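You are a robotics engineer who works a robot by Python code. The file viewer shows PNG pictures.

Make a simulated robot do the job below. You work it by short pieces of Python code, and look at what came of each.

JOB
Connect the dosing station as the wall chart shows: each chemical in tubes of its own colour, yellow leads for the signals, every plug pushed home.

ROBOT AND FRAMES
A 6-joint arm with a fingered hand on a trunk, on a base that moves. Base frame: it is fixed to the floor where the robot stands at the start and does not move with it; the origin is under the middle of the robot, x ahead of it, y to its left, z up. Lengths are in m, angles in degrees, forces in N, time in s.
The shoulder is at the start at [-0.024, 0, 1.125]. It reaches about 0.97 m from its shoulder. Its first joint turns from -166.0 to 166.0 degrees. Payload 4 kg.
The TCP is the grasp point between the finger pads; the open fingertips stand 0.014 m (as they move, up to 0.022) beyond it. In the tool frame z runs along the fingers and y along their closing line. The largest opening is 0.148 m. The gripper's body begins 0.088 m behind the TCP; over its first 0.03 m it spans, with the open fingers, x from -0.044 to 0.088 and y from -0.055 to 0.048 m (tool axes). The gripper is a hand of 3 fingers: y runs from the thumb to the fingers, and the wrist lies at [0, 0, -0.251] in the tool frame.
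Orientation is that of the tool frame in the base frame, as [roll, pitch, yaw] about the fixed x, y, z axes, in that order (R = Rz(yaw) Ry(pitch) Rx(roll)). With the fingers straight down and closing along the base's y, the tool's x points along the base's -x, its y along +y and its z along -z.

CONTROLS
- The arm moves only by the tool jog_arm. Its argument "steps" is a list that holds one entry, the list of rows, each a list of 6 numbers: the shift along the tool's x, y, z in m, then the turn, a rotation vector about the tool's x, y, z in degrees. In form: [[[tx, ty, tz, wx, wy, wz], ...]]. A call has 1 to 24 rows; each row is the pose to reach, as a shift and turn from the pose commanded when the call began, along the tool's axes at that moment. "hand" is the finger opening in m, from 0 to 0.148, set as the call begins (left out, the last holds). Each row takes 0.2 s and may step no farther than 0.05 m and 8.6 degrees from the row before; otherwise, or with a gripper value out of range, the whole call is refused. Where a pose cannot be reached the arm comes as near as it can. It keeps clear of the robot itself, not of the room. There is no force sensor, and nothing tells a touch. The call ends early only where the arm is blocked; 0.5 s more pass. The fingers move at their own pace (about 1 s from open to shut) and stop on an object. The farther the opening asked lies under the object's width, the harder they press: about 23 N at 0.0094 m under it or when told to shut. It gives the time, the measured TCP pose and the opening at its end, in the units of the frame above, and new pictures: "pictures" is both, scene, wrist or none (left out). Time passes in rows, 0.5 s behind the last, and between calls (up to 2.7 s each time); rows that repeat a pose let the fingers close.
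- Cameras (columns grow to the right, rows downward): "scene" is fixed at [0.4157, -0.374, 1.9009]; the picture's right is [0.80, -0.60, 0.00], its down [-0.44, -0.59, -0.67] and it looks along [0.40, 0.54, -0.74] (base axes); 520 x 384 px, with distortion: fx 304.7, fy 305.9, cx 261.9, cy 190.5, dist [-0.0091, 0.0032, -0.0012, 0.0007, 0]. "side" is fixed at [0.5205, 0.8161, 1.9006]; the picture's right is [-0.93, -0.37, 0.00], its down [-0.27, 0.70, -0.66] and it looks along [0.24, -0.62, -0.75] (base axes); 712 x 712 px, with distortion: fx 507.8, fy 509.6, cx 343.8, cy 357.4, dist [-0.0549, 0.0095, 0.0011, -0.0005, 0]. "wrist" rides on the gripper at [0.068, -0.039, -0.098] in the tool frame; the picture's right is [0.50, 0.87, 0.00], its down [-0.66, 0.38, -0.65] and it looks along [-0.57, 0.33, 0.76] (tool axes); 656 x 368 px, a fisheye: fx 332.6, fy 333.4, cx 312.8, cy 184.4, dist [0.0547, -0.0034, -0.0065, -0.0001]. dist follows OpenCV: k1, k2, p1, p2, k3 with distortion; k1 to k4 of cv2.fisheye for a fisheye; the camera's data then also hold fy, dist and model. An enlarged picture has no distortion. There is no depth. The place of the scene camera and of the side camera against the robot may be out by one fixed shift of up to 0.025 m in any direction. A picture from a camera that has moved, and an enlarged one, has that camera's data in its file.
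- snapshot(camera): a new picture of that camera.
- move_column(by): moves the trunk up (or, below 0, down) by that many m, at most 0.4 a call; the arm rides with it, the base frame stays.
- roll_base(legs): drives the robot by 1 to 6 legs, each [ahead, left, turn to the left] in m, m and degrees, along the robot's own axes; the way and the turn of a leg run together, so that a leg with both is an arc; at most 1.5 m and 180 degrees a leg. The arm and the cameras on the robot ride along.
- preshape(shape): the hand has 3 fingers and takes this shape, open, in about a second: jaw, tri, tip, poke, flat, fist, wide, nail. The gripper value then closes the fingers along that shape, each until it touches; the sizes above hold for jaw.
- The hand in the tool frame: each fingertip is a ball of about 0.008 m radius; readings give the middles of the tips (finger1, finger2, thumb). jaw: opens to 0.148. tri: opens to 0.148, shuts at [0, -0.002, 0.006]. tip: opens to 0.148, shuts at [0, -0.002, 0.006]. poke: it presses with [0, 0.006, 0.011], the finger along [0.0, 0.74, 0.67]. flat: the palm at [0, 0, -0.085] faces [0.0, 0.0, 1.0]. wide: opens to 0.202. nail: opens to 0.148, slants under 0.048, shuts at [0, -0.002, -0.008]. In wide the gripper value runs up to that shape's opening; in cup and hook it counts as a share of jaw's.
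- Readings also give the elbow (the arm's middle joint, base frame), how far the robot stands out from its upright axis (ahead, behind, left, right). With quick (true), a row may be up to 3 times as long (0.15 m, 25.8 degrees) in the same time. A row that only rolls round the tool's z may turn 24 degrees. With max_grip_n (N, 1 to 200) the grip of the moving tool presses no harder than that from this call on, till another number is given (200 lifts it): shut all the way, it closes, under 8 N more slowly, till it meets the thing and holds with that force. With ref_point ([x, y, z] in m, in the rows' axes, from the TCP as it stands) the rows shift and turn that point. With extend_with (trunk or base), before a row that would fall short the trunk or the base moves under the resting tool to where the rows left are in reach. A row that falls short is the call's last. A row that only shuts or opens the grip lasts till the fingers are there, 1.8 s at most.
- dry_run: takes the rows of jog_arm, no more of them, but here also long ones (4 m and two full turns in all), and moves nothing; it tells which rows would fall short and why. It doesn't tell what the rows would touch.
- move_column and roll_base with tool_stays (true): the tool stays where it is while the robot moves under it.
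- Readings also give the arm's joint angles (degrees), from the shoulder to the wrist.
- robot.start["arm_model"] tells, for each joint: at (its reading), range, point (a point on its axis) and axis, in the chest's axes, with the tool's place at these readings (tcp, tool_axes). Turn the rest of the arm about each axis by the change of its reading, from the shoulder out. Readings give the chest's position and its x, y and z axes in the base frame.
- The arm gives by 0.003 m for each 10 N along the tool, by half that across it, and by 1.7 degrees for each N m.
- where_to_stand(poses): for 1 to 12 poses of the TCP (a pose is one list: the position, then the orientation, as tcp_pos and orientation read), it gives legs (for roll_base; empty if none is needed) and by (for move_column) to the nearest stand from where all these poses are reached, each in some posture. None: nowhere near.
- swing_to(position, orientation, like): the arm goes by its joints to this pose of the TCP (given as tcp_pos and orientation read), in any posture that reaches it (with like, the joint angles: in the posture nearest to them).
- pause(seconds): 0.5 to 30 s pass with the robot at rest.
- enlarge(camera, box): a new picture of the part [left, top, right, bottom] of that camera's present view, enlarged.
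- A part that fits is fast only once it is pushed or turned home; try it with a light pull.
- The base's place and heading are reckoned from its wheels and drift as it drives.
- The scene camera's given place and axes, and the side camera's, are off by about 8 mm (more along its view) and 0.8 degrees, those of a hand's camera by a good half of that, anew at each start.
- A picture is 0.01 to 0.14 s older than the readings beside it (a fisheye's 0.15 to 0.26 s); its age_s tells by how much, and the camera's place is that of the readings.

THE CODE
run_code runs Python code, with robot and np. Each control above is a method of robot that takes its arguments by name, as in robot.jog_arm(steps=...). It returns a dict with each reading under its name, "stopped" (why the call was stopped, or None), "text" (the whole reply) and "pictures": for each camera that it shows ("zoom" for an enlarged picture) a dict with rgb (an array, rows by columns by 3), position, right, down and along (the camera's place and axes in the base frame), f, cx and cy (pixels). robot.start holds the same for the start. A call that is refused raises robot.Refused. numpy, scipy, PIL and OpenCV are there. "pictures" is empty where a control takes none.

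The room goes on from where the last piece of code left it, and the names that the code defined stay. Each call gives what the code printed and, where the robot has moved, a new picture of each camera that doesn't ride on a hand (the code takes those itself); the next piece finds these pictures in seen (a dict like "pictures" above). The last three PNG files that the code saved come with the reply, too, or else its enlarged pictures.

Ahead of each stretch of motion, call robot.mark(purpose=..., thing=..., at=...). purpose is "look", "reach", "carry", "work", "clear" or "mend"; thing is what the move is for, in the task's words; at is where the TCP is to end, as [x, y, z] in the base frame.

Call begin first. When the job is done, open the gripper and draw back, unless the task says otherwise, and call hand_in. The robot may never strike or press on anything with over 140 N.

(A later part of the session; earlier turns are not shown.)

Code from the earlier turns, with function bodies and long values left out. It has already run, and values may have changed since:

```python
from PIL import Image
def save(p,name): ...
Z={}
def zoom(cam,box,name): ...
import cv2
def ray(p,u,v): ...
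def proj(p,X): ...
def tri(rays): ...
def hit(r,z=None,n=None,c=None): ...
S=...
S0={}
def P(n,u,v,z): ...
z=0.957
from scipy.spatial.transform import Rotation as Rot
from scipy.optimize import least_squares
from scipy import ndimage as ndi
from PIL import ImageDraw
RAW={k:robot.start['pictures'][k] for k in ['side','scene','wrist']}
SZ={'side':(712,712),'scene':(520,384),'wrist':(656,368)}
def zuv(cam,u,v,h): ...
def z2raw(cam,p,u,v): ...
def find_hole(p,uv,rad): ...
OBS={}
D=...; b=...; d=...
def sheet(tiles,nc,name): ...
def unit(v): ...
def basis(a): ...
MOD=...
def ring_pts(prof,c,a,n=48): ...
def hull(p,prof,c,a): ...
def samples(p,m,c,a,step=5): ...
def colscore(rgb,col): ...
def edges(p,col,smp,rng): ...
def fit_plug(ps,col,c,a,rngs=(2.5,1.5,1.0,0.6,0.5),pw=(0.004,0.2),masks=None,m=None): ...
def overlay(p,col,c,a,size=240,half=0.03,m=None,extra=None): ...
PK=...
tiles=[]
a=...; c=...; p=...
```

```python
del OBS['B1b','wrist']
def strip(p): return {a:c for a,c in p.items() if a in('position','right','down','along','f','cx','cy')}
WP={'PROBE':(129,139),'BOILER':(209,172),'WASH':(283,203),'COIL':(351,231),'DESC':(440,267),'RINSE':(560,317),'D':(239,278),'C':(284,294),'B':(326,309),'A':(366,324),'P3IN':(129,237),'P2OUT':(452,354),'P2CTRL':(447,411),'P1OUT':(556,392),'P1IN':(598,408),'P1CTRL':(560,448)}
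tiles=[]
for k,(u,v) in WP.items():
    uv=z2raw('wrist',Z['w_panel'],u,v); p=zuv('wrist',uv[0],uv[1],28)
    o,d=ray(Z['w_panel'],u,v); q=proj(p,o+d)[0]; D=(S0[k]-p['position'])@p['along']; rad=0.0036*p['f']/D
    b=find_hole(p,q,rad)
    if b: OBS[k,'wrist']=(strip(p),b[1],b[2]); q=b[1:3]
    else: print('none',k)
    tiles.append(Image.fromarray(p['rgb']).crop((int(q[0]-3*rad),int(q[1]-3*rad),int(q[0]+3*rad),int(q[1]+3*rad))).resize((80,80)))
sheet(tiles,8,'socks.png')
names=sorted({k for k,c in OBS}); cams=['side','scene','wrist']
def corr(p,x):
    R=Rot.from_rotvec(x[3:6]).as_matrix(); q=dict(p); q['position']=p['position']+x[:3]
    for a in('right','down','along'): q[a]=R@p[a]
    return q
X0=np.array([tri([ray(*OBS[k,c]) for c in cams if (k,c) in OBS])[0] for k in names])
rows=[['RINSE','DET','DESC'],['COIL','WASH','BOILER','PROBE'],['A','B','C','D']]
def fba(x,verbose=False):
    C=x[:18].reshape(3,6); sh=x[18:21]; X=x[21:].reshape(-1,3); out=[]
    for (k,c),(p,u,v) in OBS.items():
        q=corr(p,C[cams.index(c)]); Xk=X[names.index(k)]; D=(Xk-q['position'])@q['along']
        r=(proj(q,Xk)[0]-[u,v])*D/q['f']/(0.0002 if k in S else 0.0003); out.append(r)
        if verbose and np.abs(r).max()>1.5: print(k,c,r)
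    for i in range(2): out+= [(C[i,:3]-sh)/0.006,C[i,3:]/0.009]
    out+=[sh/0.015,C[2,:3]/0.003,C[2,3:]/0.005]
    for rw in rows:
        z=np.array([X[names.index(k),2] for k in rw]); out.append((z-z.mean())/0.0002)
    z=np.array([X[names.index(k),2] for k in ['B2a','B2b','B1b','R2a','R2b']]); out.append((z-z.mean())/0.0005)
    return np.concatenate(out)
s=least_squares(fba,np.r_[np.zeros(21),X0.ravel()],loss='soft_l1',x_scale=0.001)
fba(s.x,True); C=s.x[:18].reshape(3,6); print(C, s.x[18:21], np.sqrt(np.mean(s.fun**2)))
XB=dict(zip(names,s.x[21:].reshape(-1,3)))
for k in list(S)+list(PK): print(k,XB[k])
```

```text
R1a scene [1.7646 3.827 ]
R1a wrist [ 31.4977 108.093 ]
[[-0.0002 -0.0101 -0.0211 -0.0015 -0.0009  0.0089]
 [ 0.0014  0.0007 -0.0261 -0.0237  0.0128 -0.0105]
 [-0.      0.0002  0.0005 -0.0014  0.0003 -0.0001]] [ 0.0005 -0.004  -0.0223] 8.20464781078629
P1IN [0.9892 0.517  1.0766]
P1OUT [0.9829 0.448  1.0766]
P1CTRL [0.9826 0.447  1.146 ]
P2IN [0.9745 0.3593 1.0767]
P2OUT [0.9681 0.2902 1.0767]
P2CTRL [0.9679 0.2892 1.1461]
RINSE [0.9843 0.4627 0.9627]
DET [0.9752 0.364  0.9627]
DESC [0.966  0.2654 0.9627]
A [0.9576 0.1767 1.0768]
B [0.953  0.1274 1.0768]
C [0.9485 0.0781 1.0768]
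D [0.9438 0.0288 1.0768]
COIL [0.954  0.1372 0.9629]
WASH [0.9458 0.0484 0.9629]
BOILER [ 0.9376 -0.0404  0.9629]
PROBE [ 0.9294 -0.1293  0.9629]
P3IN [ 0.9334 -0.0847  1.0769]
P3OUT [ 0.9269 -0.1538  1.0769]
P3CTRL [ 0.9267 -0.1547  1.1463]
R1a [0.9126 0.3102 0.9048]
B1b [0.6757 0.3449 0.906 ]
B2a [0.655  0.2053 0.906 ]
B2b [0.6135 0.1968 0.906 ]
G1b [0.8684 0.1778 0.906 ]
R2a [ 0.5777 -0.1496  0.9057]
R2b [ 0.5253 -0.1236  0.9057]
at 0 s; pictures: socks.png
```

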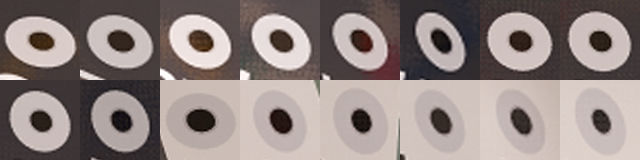

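```python
del OBS['R1a','wrist']
s=least_squares(fba,s.x,loss='soft_l1',x_scale=0.001)
fba(s.x,True); C=s.x[:18].reshape(3,6); print(C, s.x[18:21], np.sqrt(np.mean(s.fun**2)))
XB=dict(zip(names,s.x[21:].reshape(-1,3)))
SK={k:XB[k] for k in S}
A_=np.array(list(SK.values())); cen=A_.mean(0); nrm=np.linalg.svd(A_-cen)[2][2]; nrm*=np.sign(nrm[0]); print('normal',nrm,np.degrees(np.arctan2(nrm[1],nrm[0])),'flat',np.round((A_-cen)@nrm*1000,2))
for k in list(S)+list(PK): print(k,XB[k])
CC={'side':C[0].copy(),'scene':C[1].copy(),'wrist':C[2].copy()}
sd=corr(RAW['side'],CC['side']); sc_=corr(RAW['scene'],CC['scene'])
for nm,uv in [('front right',(503,341)),('front left',(366,664)),('left back',(190,525))]: print(nm,hit(ray(sd,*uv),z=0.899))
print('shelf corner',tri([ray(sd,234,552),ray(sc_,169,97)]))
print('board corner',tri([ray(sd,326,178),ray(sc_,417,218)]))
print('chart tr',tri([ray(sd,300,45),ray(sc_,461,97)]))
print('toe',hit(ray(sd,538,612),z=0.03),hit(ray(sd,545,562),z=0.03))
zoom('side',[420,380,712,712],'s_legs')
zoom('scene',[50,0,280,210],'c_shelf')
```

```text
[[ 0.002  -0.0022 -0.0177 -0.0015 -0.0009  0.0088]
 [ 0.003  -0.0027 -0.0228 -0.0234  0.0131 -0.0104]
 [-0.0001  0.0001  0.0005 -0.0014  0.0004 -0.0001]] [ 0.0023 -0.0023 -0.0191] 0.37629917332398716
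normal [ 0.9957 -0.0925  0.0012] -5.304726280551169 flat [ 0.01  0.07  0.01 -0.03 -0.02 -0.06 -0.01 -0.01  0.04  0.04 -0.05  0.03 -0.06 -0.05 -0.08  0.05  0.03  0.06 -0.    0.  ]
P1IN [0.9958 0.5222 1.0724]
P1OUT [0.9894 0.4525 1.0725]
P1CTRL [0.9892 0.4515 1.1424]
P2IN [0.981  0.3629 1.0725]
P2OUT [0.9745 0.2932 1.0726]
P2CTRL [0.9743 0.2923 1.1425]
RINSE [0.9908 0.4673 0.9575]
DET [0.9816 0.3678 0.9575]
DESC [0.9724 0.2682 0.9575]
A [0.9639 0.1786 1.0726]
B [0.9592 0.1289 1.0727]
C [0.9547 0.0791 1.0727]
D [0.95   0.0293 1.0727]
COIL [0.9603 0.1387 0.9576]
WASH [0.9519 0.0491 0.9577]
BOILER [ 0.9437 -0.0405  0.9577]
PROBE [ 0.9354 -0.1302  0.9577]
P3IN [ 0.9395 -0.0852  1.0728]
P3OUT [ 0.9329 -0.155   1.0728]
P3CTRL [ 0.9328 -0.1559  1.1428]
R1a [0.9182 0.3141 0.9004]
B1b [0.6794 0.3485 0.9003]
B2a [0.6585 0.2075 0.9003]
B2b [0.6166 0.199  0.9003]
G1b [0.8738 0.1798 0.9002]
R2a [ 0.5804 -0.1506  0.9   ]
R2b [ 0.5276 -0.1244  0.8999]
front right [ 0.477  -0.2134  0.899 ]
front left [0.5539 0.6355 0.899 ]
left back [0.9702 0.5374 0.899 ]
shelf corner (array([0.7509, 0.6403, 1.2372]), [np.float64(0.006575335054872885), np.float64(0.006575335054872977)])
board corner (array([ 1.0074, -0.2563,  1.2426]), [np.float64(0.005018743467621177), np.float64(0.00501874346762094)])
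chart tr (array([ 1.0287, -0.2003,  1.5563]), [np.float64(0.0021574474889285745), np.float64(0.0021574474889288304)])
toe [0.0874 0.1138 0.03  ] [ 0.0892 -0.0692  0.03  ]
at 0 s; pictures: s_legs.png, c_shelf.png
```

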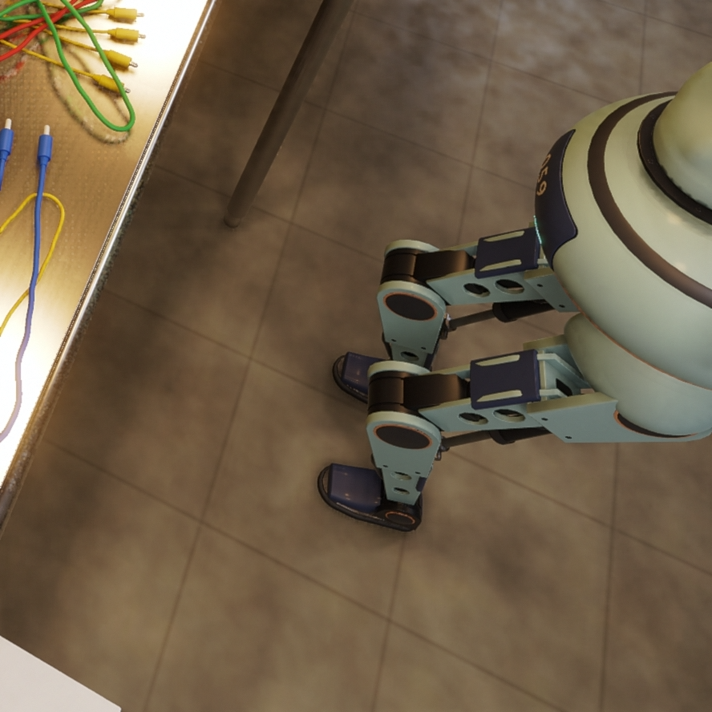

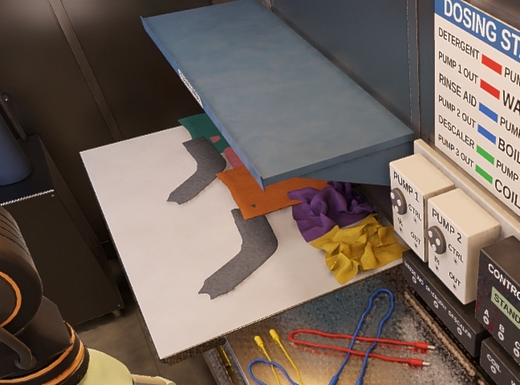

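```python
ZT=0.8932  # table top in the world frame
NRM=unit([np.cos(np.radians(-5.3)),np.sin(np.radians(-5.3)),0]); LAT=np.array([-NRM[1],NRM[0],0]); UP=np.array([0,0,1.])
def shot(cam,X,half=0.04):
    raw=corr(RAW[cam],CC[cam]); uv=proj(raw,X)[0]; D=(X-raw['position'])@raw['along']
    h=max(int(half*raw['f']/D),{'side':30,'scene':24}[cam]); h=int(np.ceil(h/2)*2)
    p=zuv(cam,uv[0],uv[1],h); return corr(p,CC[cam])
TIPS={'R1a':('s_left',229,112,219,86),'R1b':('s_left',292,95,284,68),'B1a':('s_left',459,183,495,172),'B1b':('s_left',479,253,519,245),'B2a':('s_left',587,113,590,83),'B2b':('s_left',643,122,645,91),
'Y1a':('s_left',416,560,402,597),'Y1b':('s_left',470,590,457,627),'G1a':('s_pile',86,336,48,339),'G1b':('s_pile',90,372,52,378),'G2a':('s_pile',333,193,322,170),'G2b':('s_pile',348,182,334,164),
'R2a':('s_pile',555,189,575,171),'R2b':('s_pile',609,227,636,214),'Y2a':('s_pile',241,400,243,428),'Y2b':('s_pile',301,410,305,436),'Y3a':('s_pile',517,311,549,313),'Y3b':('s_pile',521,345,552,348),'Y4a':('s_pile',510,383,539,394),'Y4b':('s_pile',495,420,527,433)}
COL={'R':'red','B':'blue','G':'green','Y':'yellow'}
PLUG={}; PICS={}; tiles=[]
for k,(n,u,v,ut,vt) in TIPS.items():
    pz=corr(Z[n],CC['side']); mid=hit(ray(pz,u,v),z=0.900); tp=hit(ray(pz,ut,vt),z=0.900); a=unit(tp-mid); c=mid+0.013*a
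    ps=[shot('side',c),shot('scene',c)]; PICS[k]=ps
    c,a,q=fit_plug(ps,COL[k[0]],c,a); PLUG[k]=(c,a)
    print(k,c,round(np.degrees(np.arctan2(a[1],a[0])),1),round(np.degrees(np.arcsin(a[2])),1),round(q,2))
    tiles+=[overlay(p,COL[k[0]],c,a,size=125,half=0.027) for p in ps]
sheet(tiles,8,'fit.png')
sheet([overlay(p,'yellow',*PLUG[k],size=330,half=0.025) for k in ['Y1a','Y3a'] for p in PICS[k]]+[overlay(p,'blue',*PLUG['B1b'],size=330,half=0.027) for p in PICS['B1b']],3,'fit2.png')
```

```text
R1a [0.9186 0.3137 0.9003] -46.3 -5.2 0.77
R1b [0.8798 0.2808 0.9005] -48.8 -0.7 0.72
B1a [0.7156 0.3016 0.9002] -136.7 -5.9 0.8
B1b [0.6792 0.3484 0.8997] -145.2 -1.1 0.65
B2a [0.6586 0.2072 0.9005] -78.4 1.5 0.72
B2b [0.6167 0.1986 0.9004] -77.1 -1.4 0.78
Y1a [0.6518 0.5763 0.8997] 87.2 -1.1 0.67
Y1b [0.6142 0.5786 0.8993] 86.3 3.0 0.68
G1a [0.8906 0.1497 0.9003] 29.3 -0.9 0.75
G1b [0.8731 0.1795 0.9004] 35.4 -0.9 0.74
G2a [ 0.7603 -0.0756  0.9007] -50.7 -5.7 0.73
G2b [ 0.7536 -0.0918  0.8982] -43.3 -6.8 0.65
R2a [ 0.5804 -0.1506  0.9003] -111.5 -0.4 0.73
R2b [ 0.5272 -0.1251  0.8996] -125.7 0.4 0.72
Y2a [0.7438 0.1672 0.899 ] 113.1 -3.6 0.71
Y2b [0.6993 0.1583 0.899 ] 118.2 -3.2 0.67
Y3a [ 0.5667 -0.0078  0.8993] -164.9 -0.3 0.74
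Y3b [0.5569 0.0229 0.8992] -168.9 0.7 0.81
Y4a [0.5562 0.0653 0.8991] 174.1 -0.8 0.92
Y4b [0.5556 0.1031 0.8987] 174.0 0.2 0.63
at 0 s; pictures: fit.png, fit2.png
```

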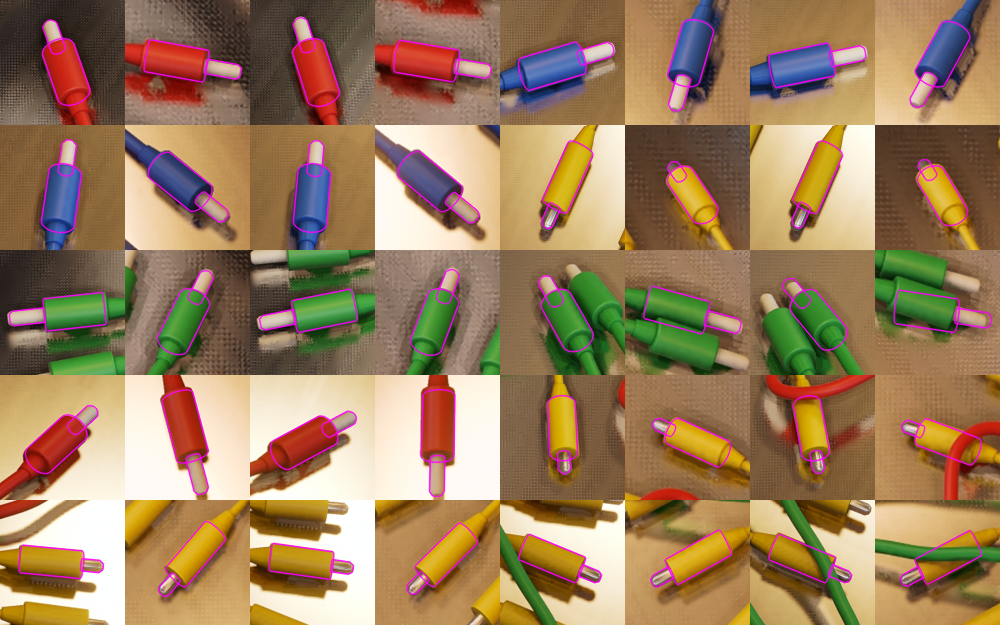

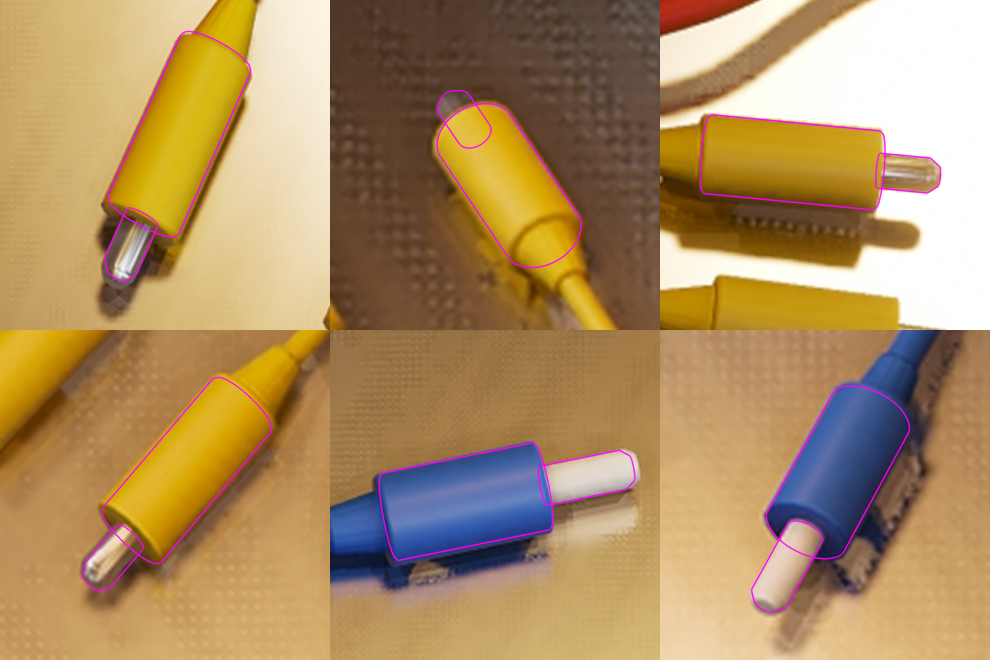

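```python
def mkmod(L,R,pl,pr,sig):
    ch=0.002 if sig else 0.0015
    return dict(body=[(-L,R-0.0004),(-L+0.0004,R),(-0.0004,R),(0,R-0.0004)],pin=[(0,pr),(pl-ch,pr),(pl,pr-0.0012)],rel=[(-L-0.0095,0.0023 if sig else 0.0036),(-L,R*0.72)],L=L,R=R,pl=pl,pr=pr)
def dims_step(keys,m):
    rows=[];rhs=[]
    for k in keys:
        c,a,q=fit_plug(PICS[k],COL[k[0]],*PLUG[k],rngs=(1.0,0.6),m=m); PLUG[k]=(c,a); B=np.stack([a,*basis(a)])
        for p in PICS[k]:
            sc=p['f']/((c-p['position'])@p['along'])/1000
            for loc,q,nr,w,part in edges(p,COL[k[0]],samples(p,m,c,a,step=max(2,0.8*sc))[0],max(2.5,0.9*sc)):
                X=c+loc@B; u0=proj(p,X)[0]; J=lambda d:(proj(p,X+d*1e-3)[0]-u0)@nr/sc
                rd=unit(loc[1]*B[1]+loc[2]*B[2]); r=np.zeros(4+5*len(keys)); i=4+5*keys.index(k)
                if part=='body': r[0]=J(a)*loc[0]/m['L']; r[1]=J(rd)
                else: r[2]=J(a)*loc[0]/m['pl']; r[3]=J(rd)
                r[i:i+3]=[J(e) for e in np.eye(3)]; r[i+3]=J(B[1])*loc[0]/0.02; r[i+4]=J(B[2])*loc[0]/0.02
                rows.append(r*w); rhs.append((q-u0)@nr/sc*w)
    A=np.array(rows);b=np.array(rhs)
    x=least_squares(lambda x:A@x-b,np.zeros(A.shape[1]),jac=lambda x:A,loss='cauchy',f_scale=0.2).x
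    return x[:4]*1e-3
for nm,keys,d in [('tube',['R1a','R1b','B1a','B1b','B2a','B2b','G1a','G1b','R2a','R2b'],np.array([0.0265,0.0073,0.016,0.0033])),('sig',['Y1a','Y1b','Y2a','Y3a','Y3b','Y4a'],np.array([0.027,0.0063,0.0095,0.0027]))]:
    for it in range(3):
        d=d+dims_step(keys,mkmod(*d,nm=='sig')); print(nm,d*1000)
    MOD[nm]=mkmod(*d,nm=='sig')
for k in PLUG:
    c,a,q=fit_plug(PICS[k],COL[k[0]],*PLUG[k],rngs=(1.0,0.6,0.5)); PLUG[k]=(c,a)
    print(k,c,round(np.degrees(np.arctan2(a[1],a[0])),1),round(np.degrees(np.arcsin(a[2])),1),round(q,2))
AM=robot.start['arm_model']; Q0=np.radians(AM['at']); JP=np.array(AM['point']); JA=np.array(AM['axis']); RNG=np.radians(AM['range']); ACT=[0,1,3,4,5,6]
TA0=np.array(AM['tool_axes']).T; TCP0=np.array(AM['tcp'])
def rodr(ax,t):
    ax=ax/np.linalg.norm(ax); K=np.array([[0,-ax[2],ax[1]],[ax[2],0,-ax[0]],[-ax[1],ax[0],0]]); return np.eye(3)+np.sin(t)*K+(1-np.cos(t))*K@K
def fk(q,chest):
    R=chest[1].copy(); t=chest[0].copy(); pts=[];axs=[]
    for j,i in enumerate(ACT):
        pts.append(R@JP[i]+t); axs.append(R@unit(JA[i]))
        Rj=rodr(JA[i],q[j]-Q0[i]); t=t+R@(JP[i]-Rj@JP[i]); R=R@Rj
    return R@TCP0+t,R@TA0,np.array(pts),np.array(axs)
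def chest_of(r): return np.array(r['chest position']),np.array(r['chest axes']).T
print(fk(Q0[ACT],chest_of(robot.start))[:3])
```

```text
tube [26.7254  7.2294 15.947   3.0906]
tube [26.771   7.2233 15.9241  3.0832]
tube [26.759   7.2233 15.9189  3.0831]
sig [26.6886  6.2608  9.1747  2.6742]
sig [26.4711  6.255   9.0739  2.6749]
sig [26.4353  6.2521  9.0754  2.6677]
R1a [0.918  0.3142 0.9002] -46.0 -5.0 0.87
R1b [0.8797 0.2809 0.9002] -49.0 -0.5 0.81
B1a [0.7158 0.3015 0.9   ] -136.8 -5.9 0.9
B1b [0.6793 0.3484 0.8996] -145.2 -0.4 0.9
B2a [0.6587 0.2072 0.8998] -78.5 0.1 0.85
B2b [0.6168 0.1986 0.8998] -77.3 -1.8 0.92
Y1a [0.6518 0.5762 0.8998] 87.0 -2.6 0.72
Y1b [0.6142 0.5785 0.9   ] 86.3 0.7 0.87
G1a [0.8906 0.1496 0.9002] 29.5 -0.1 0.91
G1b [0.8734 0.1796 0.9003] 35.6 0.1 0.83
G2a [ 0.76   -0.0756  0.9005] -50.5 -6.7 0.87
G2b [ 0.7533 -0.0915  0.8982] -43.7 -6.1 0.71
R2a [ 0.5806 -0.1501  0.9   ] -111.1 -0.4 0.87
R2b [ 0.5276 -0.1244  0.8997] -125.2 0.2 0.95
Y2a [0.7432 0.1676 0.8988] 114.0 -2.7 0.74
Y2b [0.6992 0.1582 0.8988] 119.0 -4.5 0.85
Y3a [ 0.5667 -0.0075  0.8996] -165.7 1.6 0.93
Y3b [0.5569 0.0225 0.8987] -167.7 -0.1 0.84
Y4a [0.5562 0.0651 0.8987] 175.3 -1.5 0.76
Y4b [0.5555 0.1031 0.8987] 173.4 0.1 0.8
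(array([ 0.3451, -0.0016,  1.4152]), array([[-1.    ,  0.0005,  0.0012],
       [ 0.0005,  1.    ,  0.0002],
       [-0.0012,  0.0002, -1.    ]]), array([[-0.0469,  0.0006,  0.9591],
       [-0.0248,  0.0006,  1.1251],
       [ 0.0417,  0.0005,  1.4955],
       [ 0.1286, -0.0001,  1.5738],
       [ 0.3449, -0.0016,  1.6658],
       [ 0.3449, -0.0016,  1.5959]]))
at 0 s; pictures: none, as the robot has not moved
```

```python
ZT=0.8926
def plen(n,pts,z=0.898):
    pz=corr(Z[n],CC['side']); X=np.array([hit(ray(pz,*q),z=z) for q in pts]); return np.linalg.norm(np.diff(X,axis=0),axis=1).sum()
print('R1',plen('s_left',[(233,128),(250,185),(275,245),(290,320),(322,400),(330,460),(352,500),(378,510),(402,492),(405,455),(385,375),(355,295),(322,215),(297,110)]))
print('B1',plen('s_left',[(442,188),(330,230),(265,244),(190,270),(115,280),(60,310),(42,340),(60,354),(100,351),(160,330),(290,302),(400,272),(460,257)]))
print('B2',plen('s_left',[(585,130),(572,230),(550,290),(546,370),(527,410),(521,460),(532,520),(562,543),(595,520),(605,480),(605,420),(625,350),(632,220),(641,140)]))
print('Y1',plen('s_left',[(426,540),(490,400),(525,355),(545,295),(580,240),(620,195),(645,190),(667,215),(655,270),(625,320),(590,360),(520,485),(480,568)]))
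print('G2',plen('s_pile',[(338,205),(375,275),(410,345),(430,400),(470,460),(510,493),(531,478),(515,425),(470,350),(410,275),(355,193)]))
print('G1',plen('s_pile',[(104,334),(210,322),(270,314),(350,320),(430,310),(475,300),(487,275),(465,260),(420,272),(350,298),(290,325),(200,350),(108,369)]))
print('R2',plen('s_pile',[(543,200),(480,255),(420,310),(350,335),(290,362),(278,383),(305,390),(350,372),(400,325),(450,295),(500,280),(592,235)]))
print('Y2',plen('s_pile',[(240,385),(228,290),(222,240),(208,195),(212,145),(240,118),(265,135),(267,250),(282,330),(297,393)]))
print('Y3',plen('s_pile',[(500,311),(400,298),(280,272),(200,260),(145,258),(128,278),(150,298),(230,312),(330,330),(430,335),(500,343)]))
zoom('side',[375,365,445,435],'x1'); zoom('side',[315,355,395,435],'x2'); zoom('side',[262,478,332,548],'x3')
```

```text
R1 0.6292801814710929
B1 0.6084063263214334
B2 0.6213825365122724
Y1 0.6048011187661975
G2 0.6128093421645218
G1 0.63954978259067
R2 0.6009846273439834
Y2 0.5879443732754748
Y3 0.6012153814340414
at 0 s; pictures: x1.png, x2.png, x3.png
```

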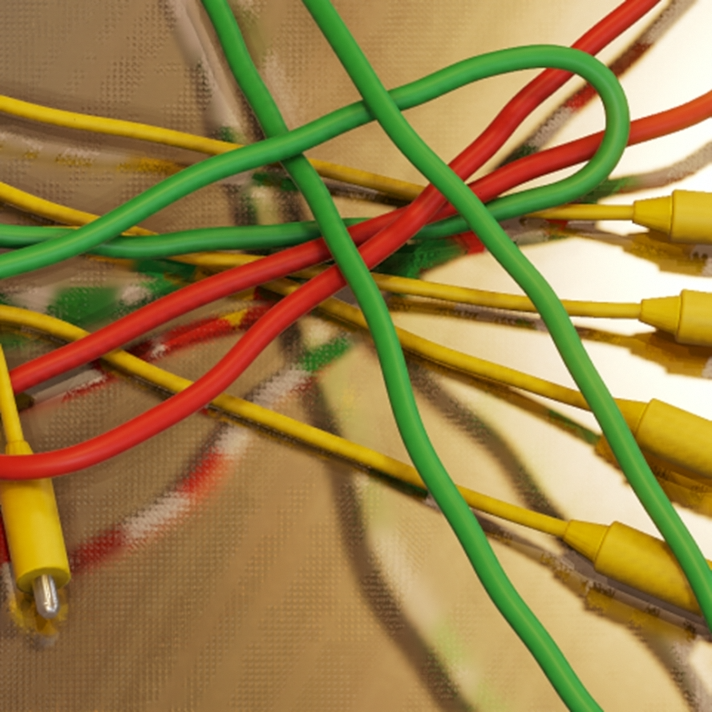

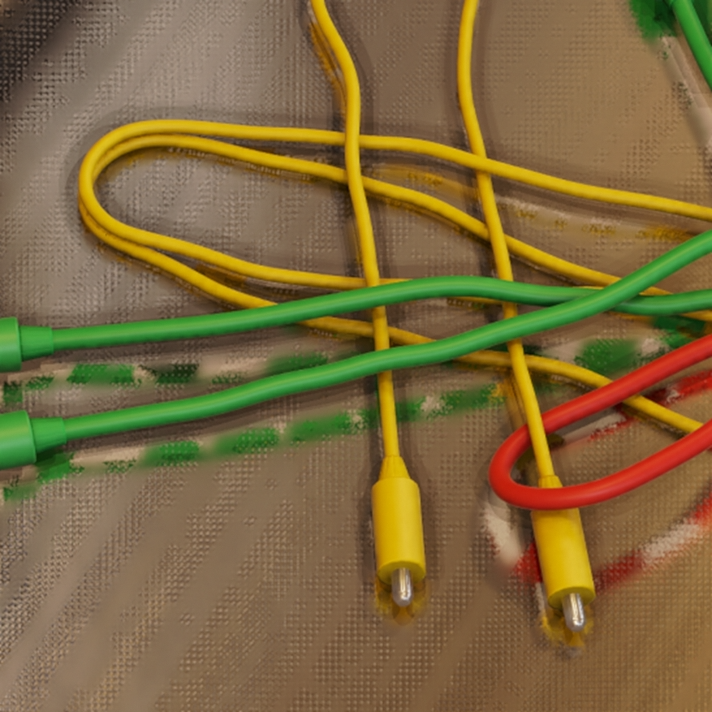

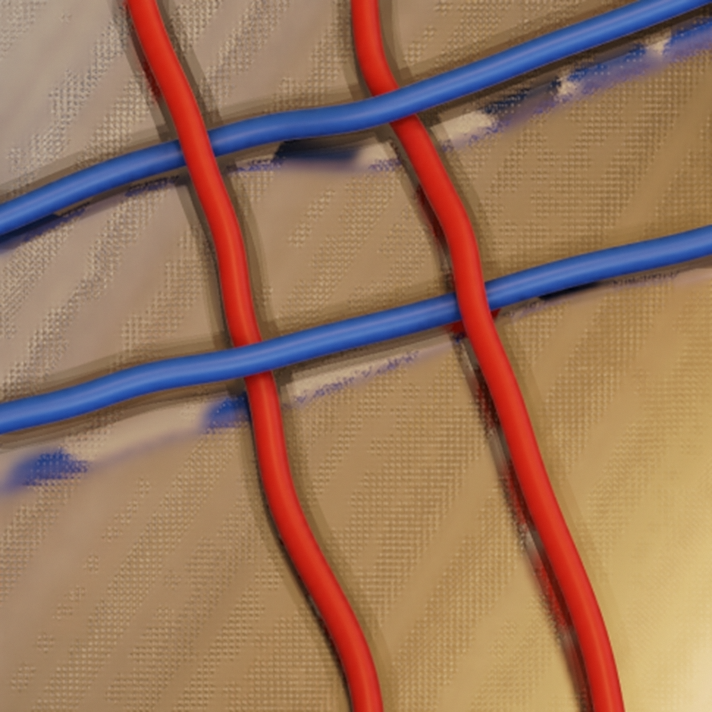

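```python
def cz(n): return corr(Z[n],CC['side' if n[0]=='s' else 'scene'])
def pl_coords(X,k): d=X-SK[k]; return np.array([d@NRM,d@LAT,d[2]])
p1=shot('side',SK['P2IN']+[0,0,0.035],0.07); p2=shot('scene',SK['P2IN']+[0,0,0.035],0.09); Z['s_rot']=p1; Z['c_rot']=p2
im=Image.new('RGB',(712+520,712)); im.paste(Image.fromarray(p1['rgb']),(0,0)); im.paste(Image.fromarray(p2['rgb']),(712,0)); im.save('rot.png')
W={'thumb':np.array([0,-1.,0]),'f1':np.array([0.8660,0.5,0]),'f2':np.array([-0.8660,0.5,0])}
EZ=np.array([0,0,1.])
def tool_R(a,top,th,roll=0):
    a=unit(a); up=unit(UP-a*(a@UP)); up=Rot.from_rotvec(a*np.radians(roll)).apply(up); t=np.radians(th); w=W[top]
    at=np.sin(t)*EZ+np.cos(t)*w; ut=-np.cos(t)*EZ+np.sin(t)*w
    return np.stack([a,up,np.cross(a,up)],1)@np.stack([at,ut,np.cross(at,ut)],0)
def ik(p,R,q,chest,it=40):
    q=np.array(q,float)
    for _ in range(it):
        t,Rm,pts,axs=fk(q,chest); e=np.r_[p-t,0.3*Rot.from_matrix(R@Rm.T).as_rotvec()]
        if np.linalg.norm(e)<2e-5: break
        J=np.concatenate([np.cross(axs,t-pts).T,0.3*axs.T]); dq=J.T@np.linalg.solve(J@J.T+1e-5*np.eye(6),e)
        q+=dq*min(1,0.5/np.abs(dq).max())
    return q,np.linalg.norm(e)
def wrap(x): return (x+np.pi)%(2*np.pi)-np.pi
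def ik_all(p,R,chest):
    w=chest[1].T@(p-0.2507*R[:,2]-chest[0]); q1=-np.arctan2(w[1],w[0]-0.03); out=[]
    for q5,q6 in [(0,1.),(1.5,1.),(-1.5,1.),(3.,1.)]:
        for q7 in (0,2.5):
            q,e=ik(p,R,[q1,0.6,1.4,q5,q6,q7],chest)
            if e<2e-4:
                q=wrap(q); q2=q.copy(); q2[3]+=np.pi; q2[4]*=-1; q2[5]+=np.pi; q2,e2=ik(p,R,wrap(q2),chest)
                return [x for x in (q,wrap(q2))]
    return []
def margin(q): return np.degrees(np.min(np.minimum(q-RNG[ACT,0],RNG[ACT,1]-q)))
CH0=chest_of(robot.start)
def chest_at(x,y,h):
    Rz=Rot.from_euler('z',h,degrees=True).as_matrix(); return Rz@CH0[0]+[x,y,0],Rz@CH0[1]
def report(ch,top,th=55):
    for k,(c,a) in PLUG.items():
        a=unit(a*[1,1,0]); R=tool_R(a,top,th); p=c-0.0205*a-R@(-W[top]*0.0088+0.006*EZ)
        so=ik_all(p,R,ch); print(k,[ (np.round(np.degrees(q)).astype(int).tolist(),round(margin(q))) for q in so])
    for k in ['RINSE','DESC','WASH','PROBE','P1IN','P2OUT','B','P3OUT','P1CTRL','P2CTRL','P3CTRL']:
        R=tool_R(NRM,top,th); p=SK[k]-0.0205*NRM-R@(-W[top]*0.0088+0.006*EZ)
        so=ik_all(p,R,ch); print(k,[ (np.round(np.degrees(q)).astype(int).tolist(),round(margin(q))) for q in so])
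report(chest_at(0.27,0.22,0),'f1')
```

```text
R1a [([-26, 49, 86, -81, 55, -167], 5), ([-26, 49, 86, 99, -55, 13], 60)]
R1b [([-25, 45, 95, -83, 55, -160], 12), ([-25, 45, 95, 97, -55, 20], 52)]
B1a [([-20, 64, 52, -22, 109, -139], 6), ([-20, 64, 52, 158, -109, 41], 6)]
B1b [([-22, 63, 55, -13, 110, -129], 5), ([-22, 63, 55, 167, -110, 51], -3)]
B2a [([-29, 36, 120, -65, 65, -137], 27), ([-29, 36, 120, 115, -65, 43], 27)]
B2b [([-31, 34, 128, -67, 63, -131], 19), ([-31, 34, 128, 113, -63, 49], 19)]
Y1a [([-18, 35, 121, 98, 49, -100], 26), ([-18, 35, 121, -82, -49, 80], 26)]
Y1b [([-20, 33, 128, 105, 49, -107], 19), ([-20, 33, 128, -75, -49, 73], 19)]
G1a [([22, 40, 107, 109, 45, -89], 40), ([22, 40, 107, -71, -45, 91], 40)]
G1b [([21, 40, 109, 105, 47, -90], 38), ([21, 40, 109, -75, -47, 90], 38)]
G2a [([18, 34, 126, 38, -43, 52], 21), ([18, 34, 126, -142, 43, -128], 21)]
G2b [([24, 34, 128, 21, -43, 58], 19), ([24, 34, 128, -159, 43, -122], 5)]
R2a [([21, 37, 115, -74, 55, -145], 27), ([21, 37, 115, 105, -55, 35], 32)]
R2b [([21, 37, 116, -63, 60, -143], 29), ([21, 37, 116, 117, -60, 37], 31)]
Y2a [([24, 58, 65, 36, 96, -90], 19), ([24, 58, 65, -144, -96, 90], 19)]
Y2b [([25, 55, 73, 31, 95, -97], 20), ([25, 55, 73, -149, -95, 83], 15)]
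Y3a [([18, 48, 88, -24, 87, -140], 28), ([18, 48, 88, 156, -87, 40], 8)]
Y3b [([16, 47, 91, -21, 86, -137], 29), ([16, 46, 91, 159, -86, 43], 5)]
Y4a [([18, 48, 89, -9, 90, -129], 25), ([18, 48, 89, 171, -90, 51], -7)]
Y4b [([15, 47, 91, -6, 89, -126], 26), ([15, 47, 91, 174, -89, 54], -10)]
RINSE [([-27, 44, 84, -103, 29, -179], -7), ([-27, 44, 84, 77, -29, 1], 63)]
DESC [([-8, 35, 103, 30, -23, 39], 44), ([-8, 35, 103, -150, 23, -141], 14)]
WASH [([17, 35, 104, 151, 23, -98], 13), ([17, 35, 104, -29, -23, 82], 43)]
PROBE [([35, 43, 88, 109, 29, -66], 55), ([35, 43, 88, -71, -29, 114], 58)]
P1IN [([-32, 39, 73, -73, 34, 150], 22), ([-32, 39, 73, 107, -34, -30], 57)]
P2OUT [([-11, 24, 100, 70, -15, -1], 47), ([-11, 24, 100, -110, 15, 179], -7)]
B [([9, 22, 104, -23, -8, 82], 43), ([9, 22, 104, 157, 8, -98], 7)]
P3OUT [([39, 35, 82, 82, 30, -37], 65), ([39, 35, 82, -98, -30, 144], 28)]
P1CTRL [([-27, 29, 80, -67, 31, 140], 32), ([-27, 29, 80, 113, -31, -40], 51)]
P2CTRL [([-11, 19, 95, -73, 15, 141], 31), ([-11, 19, 96, 107, -15, -39], 51)]
P3CTRL [([39, 30, 78, 67, 33, -20], 69), ([39, 30, 78, -113, -33, 160], 12)]
at 0 s; pictures: rot.png
```

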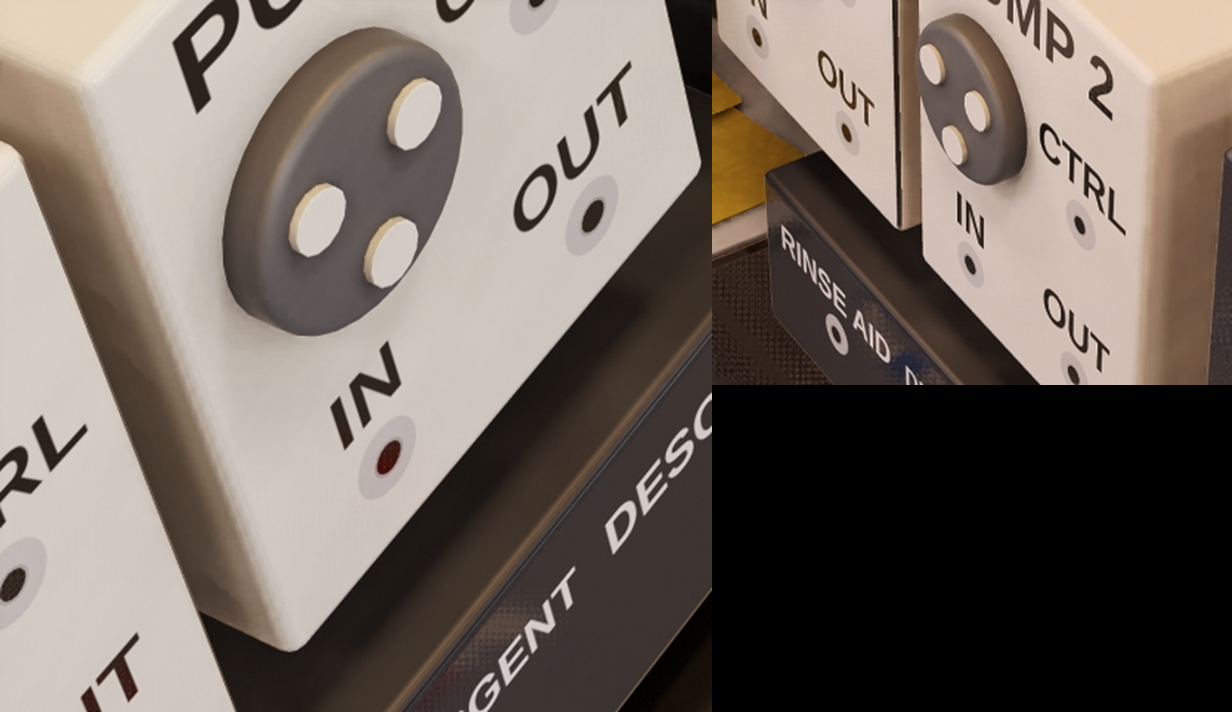

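```python
robot.mark(purpose='reach',thing='the leads on the table',at=[0.625,0.22,1.415])
r=robot.roll_base(legs=[[0.28,0.222,0]]); print(r['text']); LAST=r
r=robot.snapshot(camera='wrist'); print(r.keys()); print(r['text']); save(r['pictures']['wrist'],'w.png')
```

```text
time: 2.9
tcp_pos: [0.6209, 0.2191, 1.4155]
orientation: [180.0, 0.0, 179.9]
width: 0.1481
shape: jaw
fingertips: [[0.0717, 0.0411, 0.0069], [-0.0709, 0.0404, 0.0065], [0.0, -0.0818, 0.006]]
joint angles: [0.4, -3.2, 0.0, 62.6, 0.1, 113.0, -90.4]
elbow: [0.3153, 0.2189, 1.4923]
trunk travel left (down, up): [-0.275, 0.042]
robot x, y, heading: [0.2753, 0.2197, -0.2]
stands out: [0.429, 0.278, 0.341, 0.26]
chest position: [0.2203, 0.2201, 1.1291]
chest axes: [[0.9912, 0.0007, -0.1326], [-0.0008, 1.0, -0.0003], [0.1326, 0.0005, 0.9912]]
dict_keys(['stopped', 'text', 'taken', 'pictures'])
taken
at 3 s; pictures: scene, side, w.png
```

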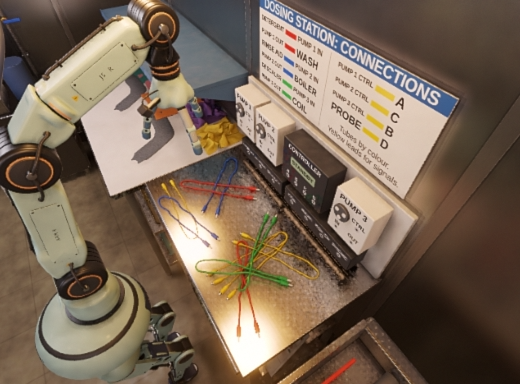

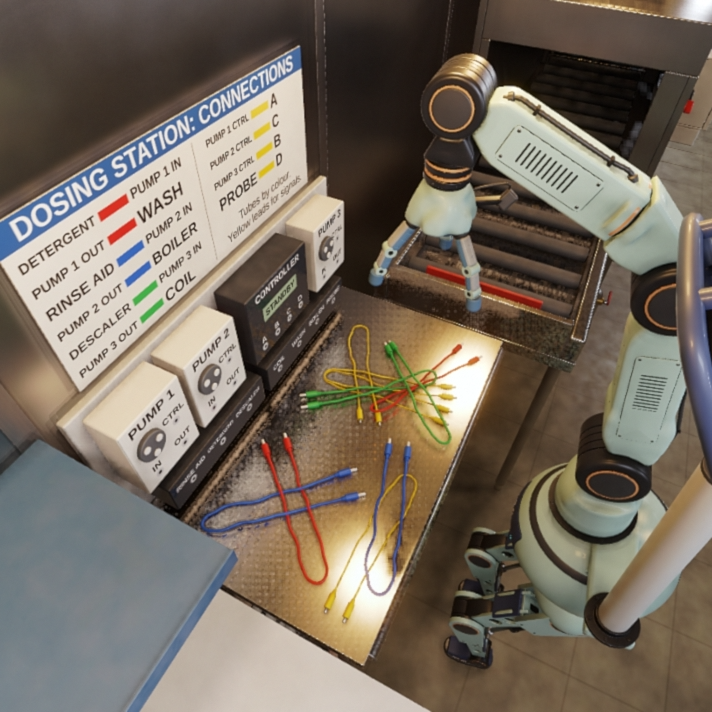

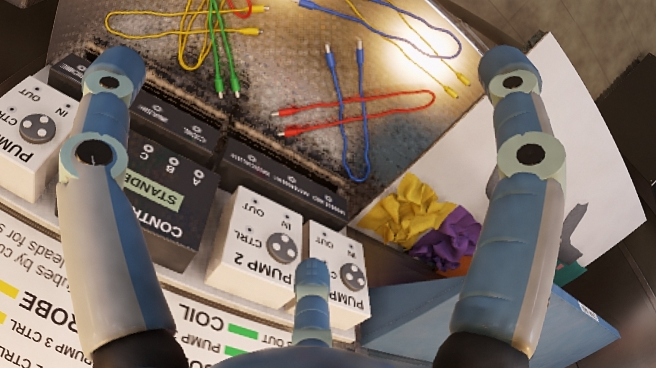

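```python
def pose_of(r): return np.array(r['tcp_pos'],float),Rot.from_euler('xyz',r['orientation'],degrees=True).as_matrix()
def camR(p): 
    R=np.stack([p['right'],p['down'],p['along']],1); U,_,Vt=np.linalg.svd(R); return U@Vt
def setpose(p,t,R):
    q={k:v for k,v in p.items() if k[0]!='_'}; q['position']=np.array(t); q['right'],q['down'],q['along']=R[:,0],R[:,1],R[:,2]; return q
WRAW=robot.start['pictures']['wrist']
def wshot(X,t,R,half=0.02,hmin=28):
    raw=setpose(WRAW,t,R); uv=proj(raw,X)[0]; D=np.linalg.norm(X-t)
    if (X-t)@R[:,2]<0.3*D or not(0<uv[0]<656 and 0<uv[1]<368): return None
    h=int(min(max(hmin,half*raw['f']/D),180))
    return setpose(zuv('wrist',uv[0],uv[1],h),t,R)
def hole_obs(k,t,R,tol=0.012):
    p=wshot(SK[k],t,R,half=0.025)
    if p is None: return None
    q=proj(p,SK[k])[0]; D=(SK[k]-t)@R[:,2]; rad=0.0034*p['f']/D
    if not(0<q[0]<656 and 0<q[1]<656): return None
    # expected ellipse area
    ang=np.linspace(0,2*np.pi,24,endpoint=False); e=proj(p,SK[k]+0.0034*(np.outer(np.cos(ang),LAT)+np.outer(np.sin(ang),UP))); A0=cv2.contourArea(e.astype(np.float32))
    g=ndi.gaussian_filter(p['rgb'].astype(float).mean(2),1); best=None
    for th in (60,80,100,120):
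        lab,n=ndi.label(g<th)
        for i,sl in enumerate(ndi.find_objects(lab)):
            mm=lab[sl]==i+1; a=mm.sum()
            if not 0.55*A0<a<1.5*A0: continue
            cy,cx=ndi.center_of_mass(mm); cy+=sl[0].start; cx+=sl[1].start
            if np.hypot(cx-q[0],cy-q[1])>tol*p['f']/D: continue
            ee=(e-q)+[cx,cy]; m2=np.zeros(g.shape,np.uint8); cv2.fillPoly(m2,[np.round((e-q)*np.sqrt(a/A0)+[cx,cy]).astype(np.int32)],1)
            iou=(m2[sl].astype(bool)&mm).sum()/(m2.sum()+a-(m2[sl].astype(bool)&mm).sum())
            ro=(e-q)*1.75+[cx,cy]; rv=ndi.map_coordinates(g,[ro[:,1],ro[:,0]],order=1,mode='nearest')
            if iou>0.8 and rv.min()>th+10 and rv.std()<15:
                sc=iou-0.3*abs(np.log(a/A0))
                if best is None or sc>best[0]: best=(sc,cx,cy)
    return None if best is None else (strip(p),best[1],best[2])
def wrist_pnp(t,R,keys=None,tol=0.012,prior=(0.005,0.01),verbose=True):
    ob={k:hole_obs(k,t,R,tol) for k in (keys or SK)}; ob={k:v for k,v in ob.items() if v}
    def f(x):
        out=[x[:3]/prior[0],x[3:]/prior[1]]
        for k,(p,u,v) in ob.items():
            q=corr(p,x); out.append((proj(q,SK[k])[0]-[u,v])*((SK[k]-q['position'])@q['along'])/q['f']/0.00015)
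        return np.concatenate(out)
    s=least_squares(f,np.zeros(6),loss='soft_l1',x_scale=0.001)
    if verbose: print('pnp',list(ob),'dt',s.x[:3]*1000,'dr',np.degrees(s.x[3:]),'res',np.round(np.abs(s.fun[6:]).reshape(-1,2).max(1)*0.15,2))
    return t+s.x[:3],Rot.from_rotvec(s.x[3:]).as_matrix()@R,ob
pw=r['pictures']['wrist']; t,R,ob=wrist_pnp(pw['position'],camR(pw))
tp,Rp=pose_of(LAST); print('cam in tool (given)',Rp.T@(pw['position']-tp),Rp.T@camR(pw)); print('cam in tool (pnp)',Rp.T@(t-tp))
WT,WR=t,R
Z['h_s']=shot('side',tp+[0,0,0.03],0.115); Z['h_c']=shot('scene',tp+[0,0,0.03],0.15); 
im=Image.new('RGB',(712+520,712)); im.paste(Image.fromarray(Z['h_s']['rgb']),(0,0)); im.paste(Image.fromarray(Z['h_c']['rgb']),(712,0))
d=ImageDraw.Draw(im)
for ox,p in [(0,Z['h_s']),(712,Z['h_c'])]:
    for f in LAST['fingertips']:
        X=tp+Rp@f; u,v=proj(p,X)[0]; rr=0.008*p['f']/((X-p['position'])@p['along']); d.ellipse([ox+u-rr,v-rr,ox+u+rr,v+rr],outline=(255,0,255))
im.save('hand.png')
```

```text
pnp ['P1IN', 'P1OUT', 'P2IN', 'P2OUT', 'P2CTRL', 'RINSE', 'DET', 'DESC', 'A', 'B', 'C', 'COIL', 'WASH', 'PROBE', 'P3IN', 'P3OUT', 'P3CTRL'] dt [-0.482  -3.4723  0.3545] dr [-0.1319 -0.1736 -0.3173] res [0.03 0.02 0.03 0.01 0.05 0.04 0.05 0.05 0.07 0.02 0.04 0.04 0.07 0.01 0.06 0.04 0.05]
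cam in tool (given) [ 0.0688 -0.0397 -0.0977] [[ 0.5025 -0.6538 -0.5656]
 [ 0.8646  0.3802  0.3286]
 [ 0.0002 -0.6542  0.7564]]
cam in tool (pnp) [ 0.0693 -0.0432 -0.0981]
at 3 s; pictures: hand.png
```

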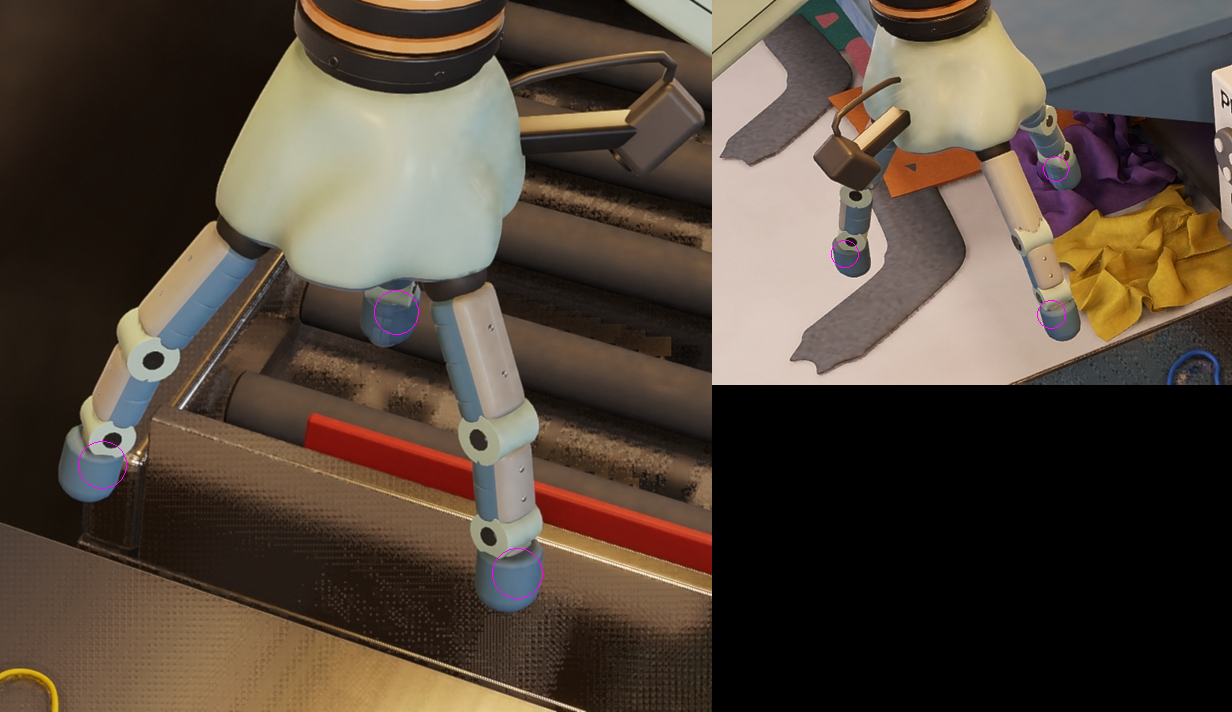

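```python
FU={'f1':W['f1'],'f2':W['f2'],'thumb':W['thumb']}
def blob(p,q,rad):
    g=ndi.gaussian_filter(p['rgb'].astype(float).mean(2),1); yy,xx=np.mgrid[:g.shape[0],:g.shape[1]]
    win=(xx-q[0])**2+(yy-q[1])**2<(1.9*rad)**2; lo=np.percentile(g[win],3); hi=np.percentile(g[win],80)
    lab,n=ndi.label((g<lo+0.4*(hi-lo))&win); i=lab[int(round(q[1])),int(round(q[0]))]
    if i==0: i=np.argmax(np.bincount(lab[lab>0]))
    m=ndi.binary_fill_holes(lab==i); cy,cx=ndi.center_of_mass(m); return cx,cy
wraw=setpose(WRAW,WT,WR)
DI=[('side','f2',0,153,359),('side','f2',1,112,440),('side','f1',0,478,439),('side','f1',1,488,536),('scene','thumb',0,306,241),('scene','f1',0,143,195),('scene','f1',1,139,241),('scene','f2',0,338,122),('scene','f2',1,354,156),
('wrist','thumb',0,95,153),('wrist','thumb',1,109,82),('wrist','f1',0,531,154),('wrist','f1',1,512,82)]
DOB=[];tiles=[]
for cam,fg,j,u,v in DI:
    src={'side':Z['h_s'],'scene':Z['h_c'],'wrist':wraw}[cam]; o,d=ray(src,u,v); Xa=tp+Rp@(FU[fg]*[0.066,0.079][j]+EZ*[-0.036,-0.008][j]); X=o+d*np.linalg.norm(Xa-o)
    p=wshot(X,WT,WR,half=0.012) if cam=='wrist' else shot(cam,X,0.02)
    rad=0.003*p['f']/((X-p['position'])@p['along']); q=blob(p,proj(p,X)[0],rad)
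    side=np.sign((o-X)@(Rp@np.cross(EZ,FU[fg]))); DOB.append((cam,fg,j,side,strip(p),np.array(q)))
    im=Image.fromarray(p['rgb']).crop((int(q[0]-3*rad),int(q[1]-3*rad),int(q[0]+3*rad),int(q[1]+3*rad))).resize((90,90)); ImageDraw.Draw(im).point((45,45),fill=(0,255,0)); tiles.append(im)
sheet(tiles,7,'discs.png')
def fh(x):
    t=tp+x[:3]; R=Rot.from_rotvec(x[3:6]).as_matrix()@Rp; out=[]
    for cam,fg,j,sd_,p,q in DOB:
        r_,h_,z_=x[6+3*j:9+3*j]; X=t+R@(FU[fg]*r_+sd_*h_*np.cross(EZ,FU[fg])+z_*EZ)
        out.append((proj(p,X)[0]-q)*((X-p['position'])@p['along'])/p['f']*1000)
    out.append([(x[:3]@Rp[:,2])*1000]); return np.concatenate(out)
s=least_squares(fh,np.r_[np.zeros(6),0.066,0.009,-0.036,0.079,0.008,-0.008],loss='soft_l1',f_scale=0.2,x_scale=0.001)
print(s.x[:3]*1000,np.degrees(s.x[3:6]),s.x[6:]*1000); print(np.round(s.fun,2))
HT=tp+s.x[:3]; HR=Rot.from_rotvec(s.x[3:6]).as_matrix()@Rp; HD=s.x[6:].copy()
tiles=[]
for cam,fg in [('wrist','f1'),('wrist','thumb'),('wrist','f2'),('side','f1'),('side','f2'),('scene','thumb')]:
    X=HT+HR@(FU[fg]*0.082+EZ*0.0064); p=wshot(X,WT,WR,half=0.025) if cam=='wrist' else shot(cam,X,0.025)
    im=Image.fromarray(p['rgb']); d=ImageDraw.Draw(im)
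    for dz,cl in [(0,(255,0,255)),(0.008,(0,255,0))]:
        Xc=X+HR[:,2]*dz; v_=unit(Xc-p['position']); e1,e2=basis(v_); ang=np.linspace(0,2*np.pi,40); e=proj(p,Xc+0.008*(np.outer(np.cos(ang),e1)+np.outer(np.sin(ang),e2))); d.line([tuple(x) for x in e],fill=cl,width=2)
    q=proj(p,X)[0]; h=0.025*p['f']/((X-p['position'])@p['along']); tiles.append(im.crop((int(q[0]-h),int(q[1]-h),int(q[0]+h),int(q[1]+h))).resize((340,340)))
sheet(tiles,3,'tips.png')
```

```text
[ 3.0093 -2.4448 -0.    ] [ 0.0346 -0.0783 -0.2353] [ 66.8349   9.2768 -39.8588  78.546    9.104   -8.2251]
[ 0.23 -0.06  0.14  0.01  0.28  0.02  0.05  0.09 -0.04  0.02 -0.55  1.65 -0.71  0.17  0.55  0.18  0.97 -0.09 -0.22  0.76  0.82  0.28 -0.49  0.6
  0.07  0.51  0.  ]
at 3 s; pictures: discs.png, tips.png
```

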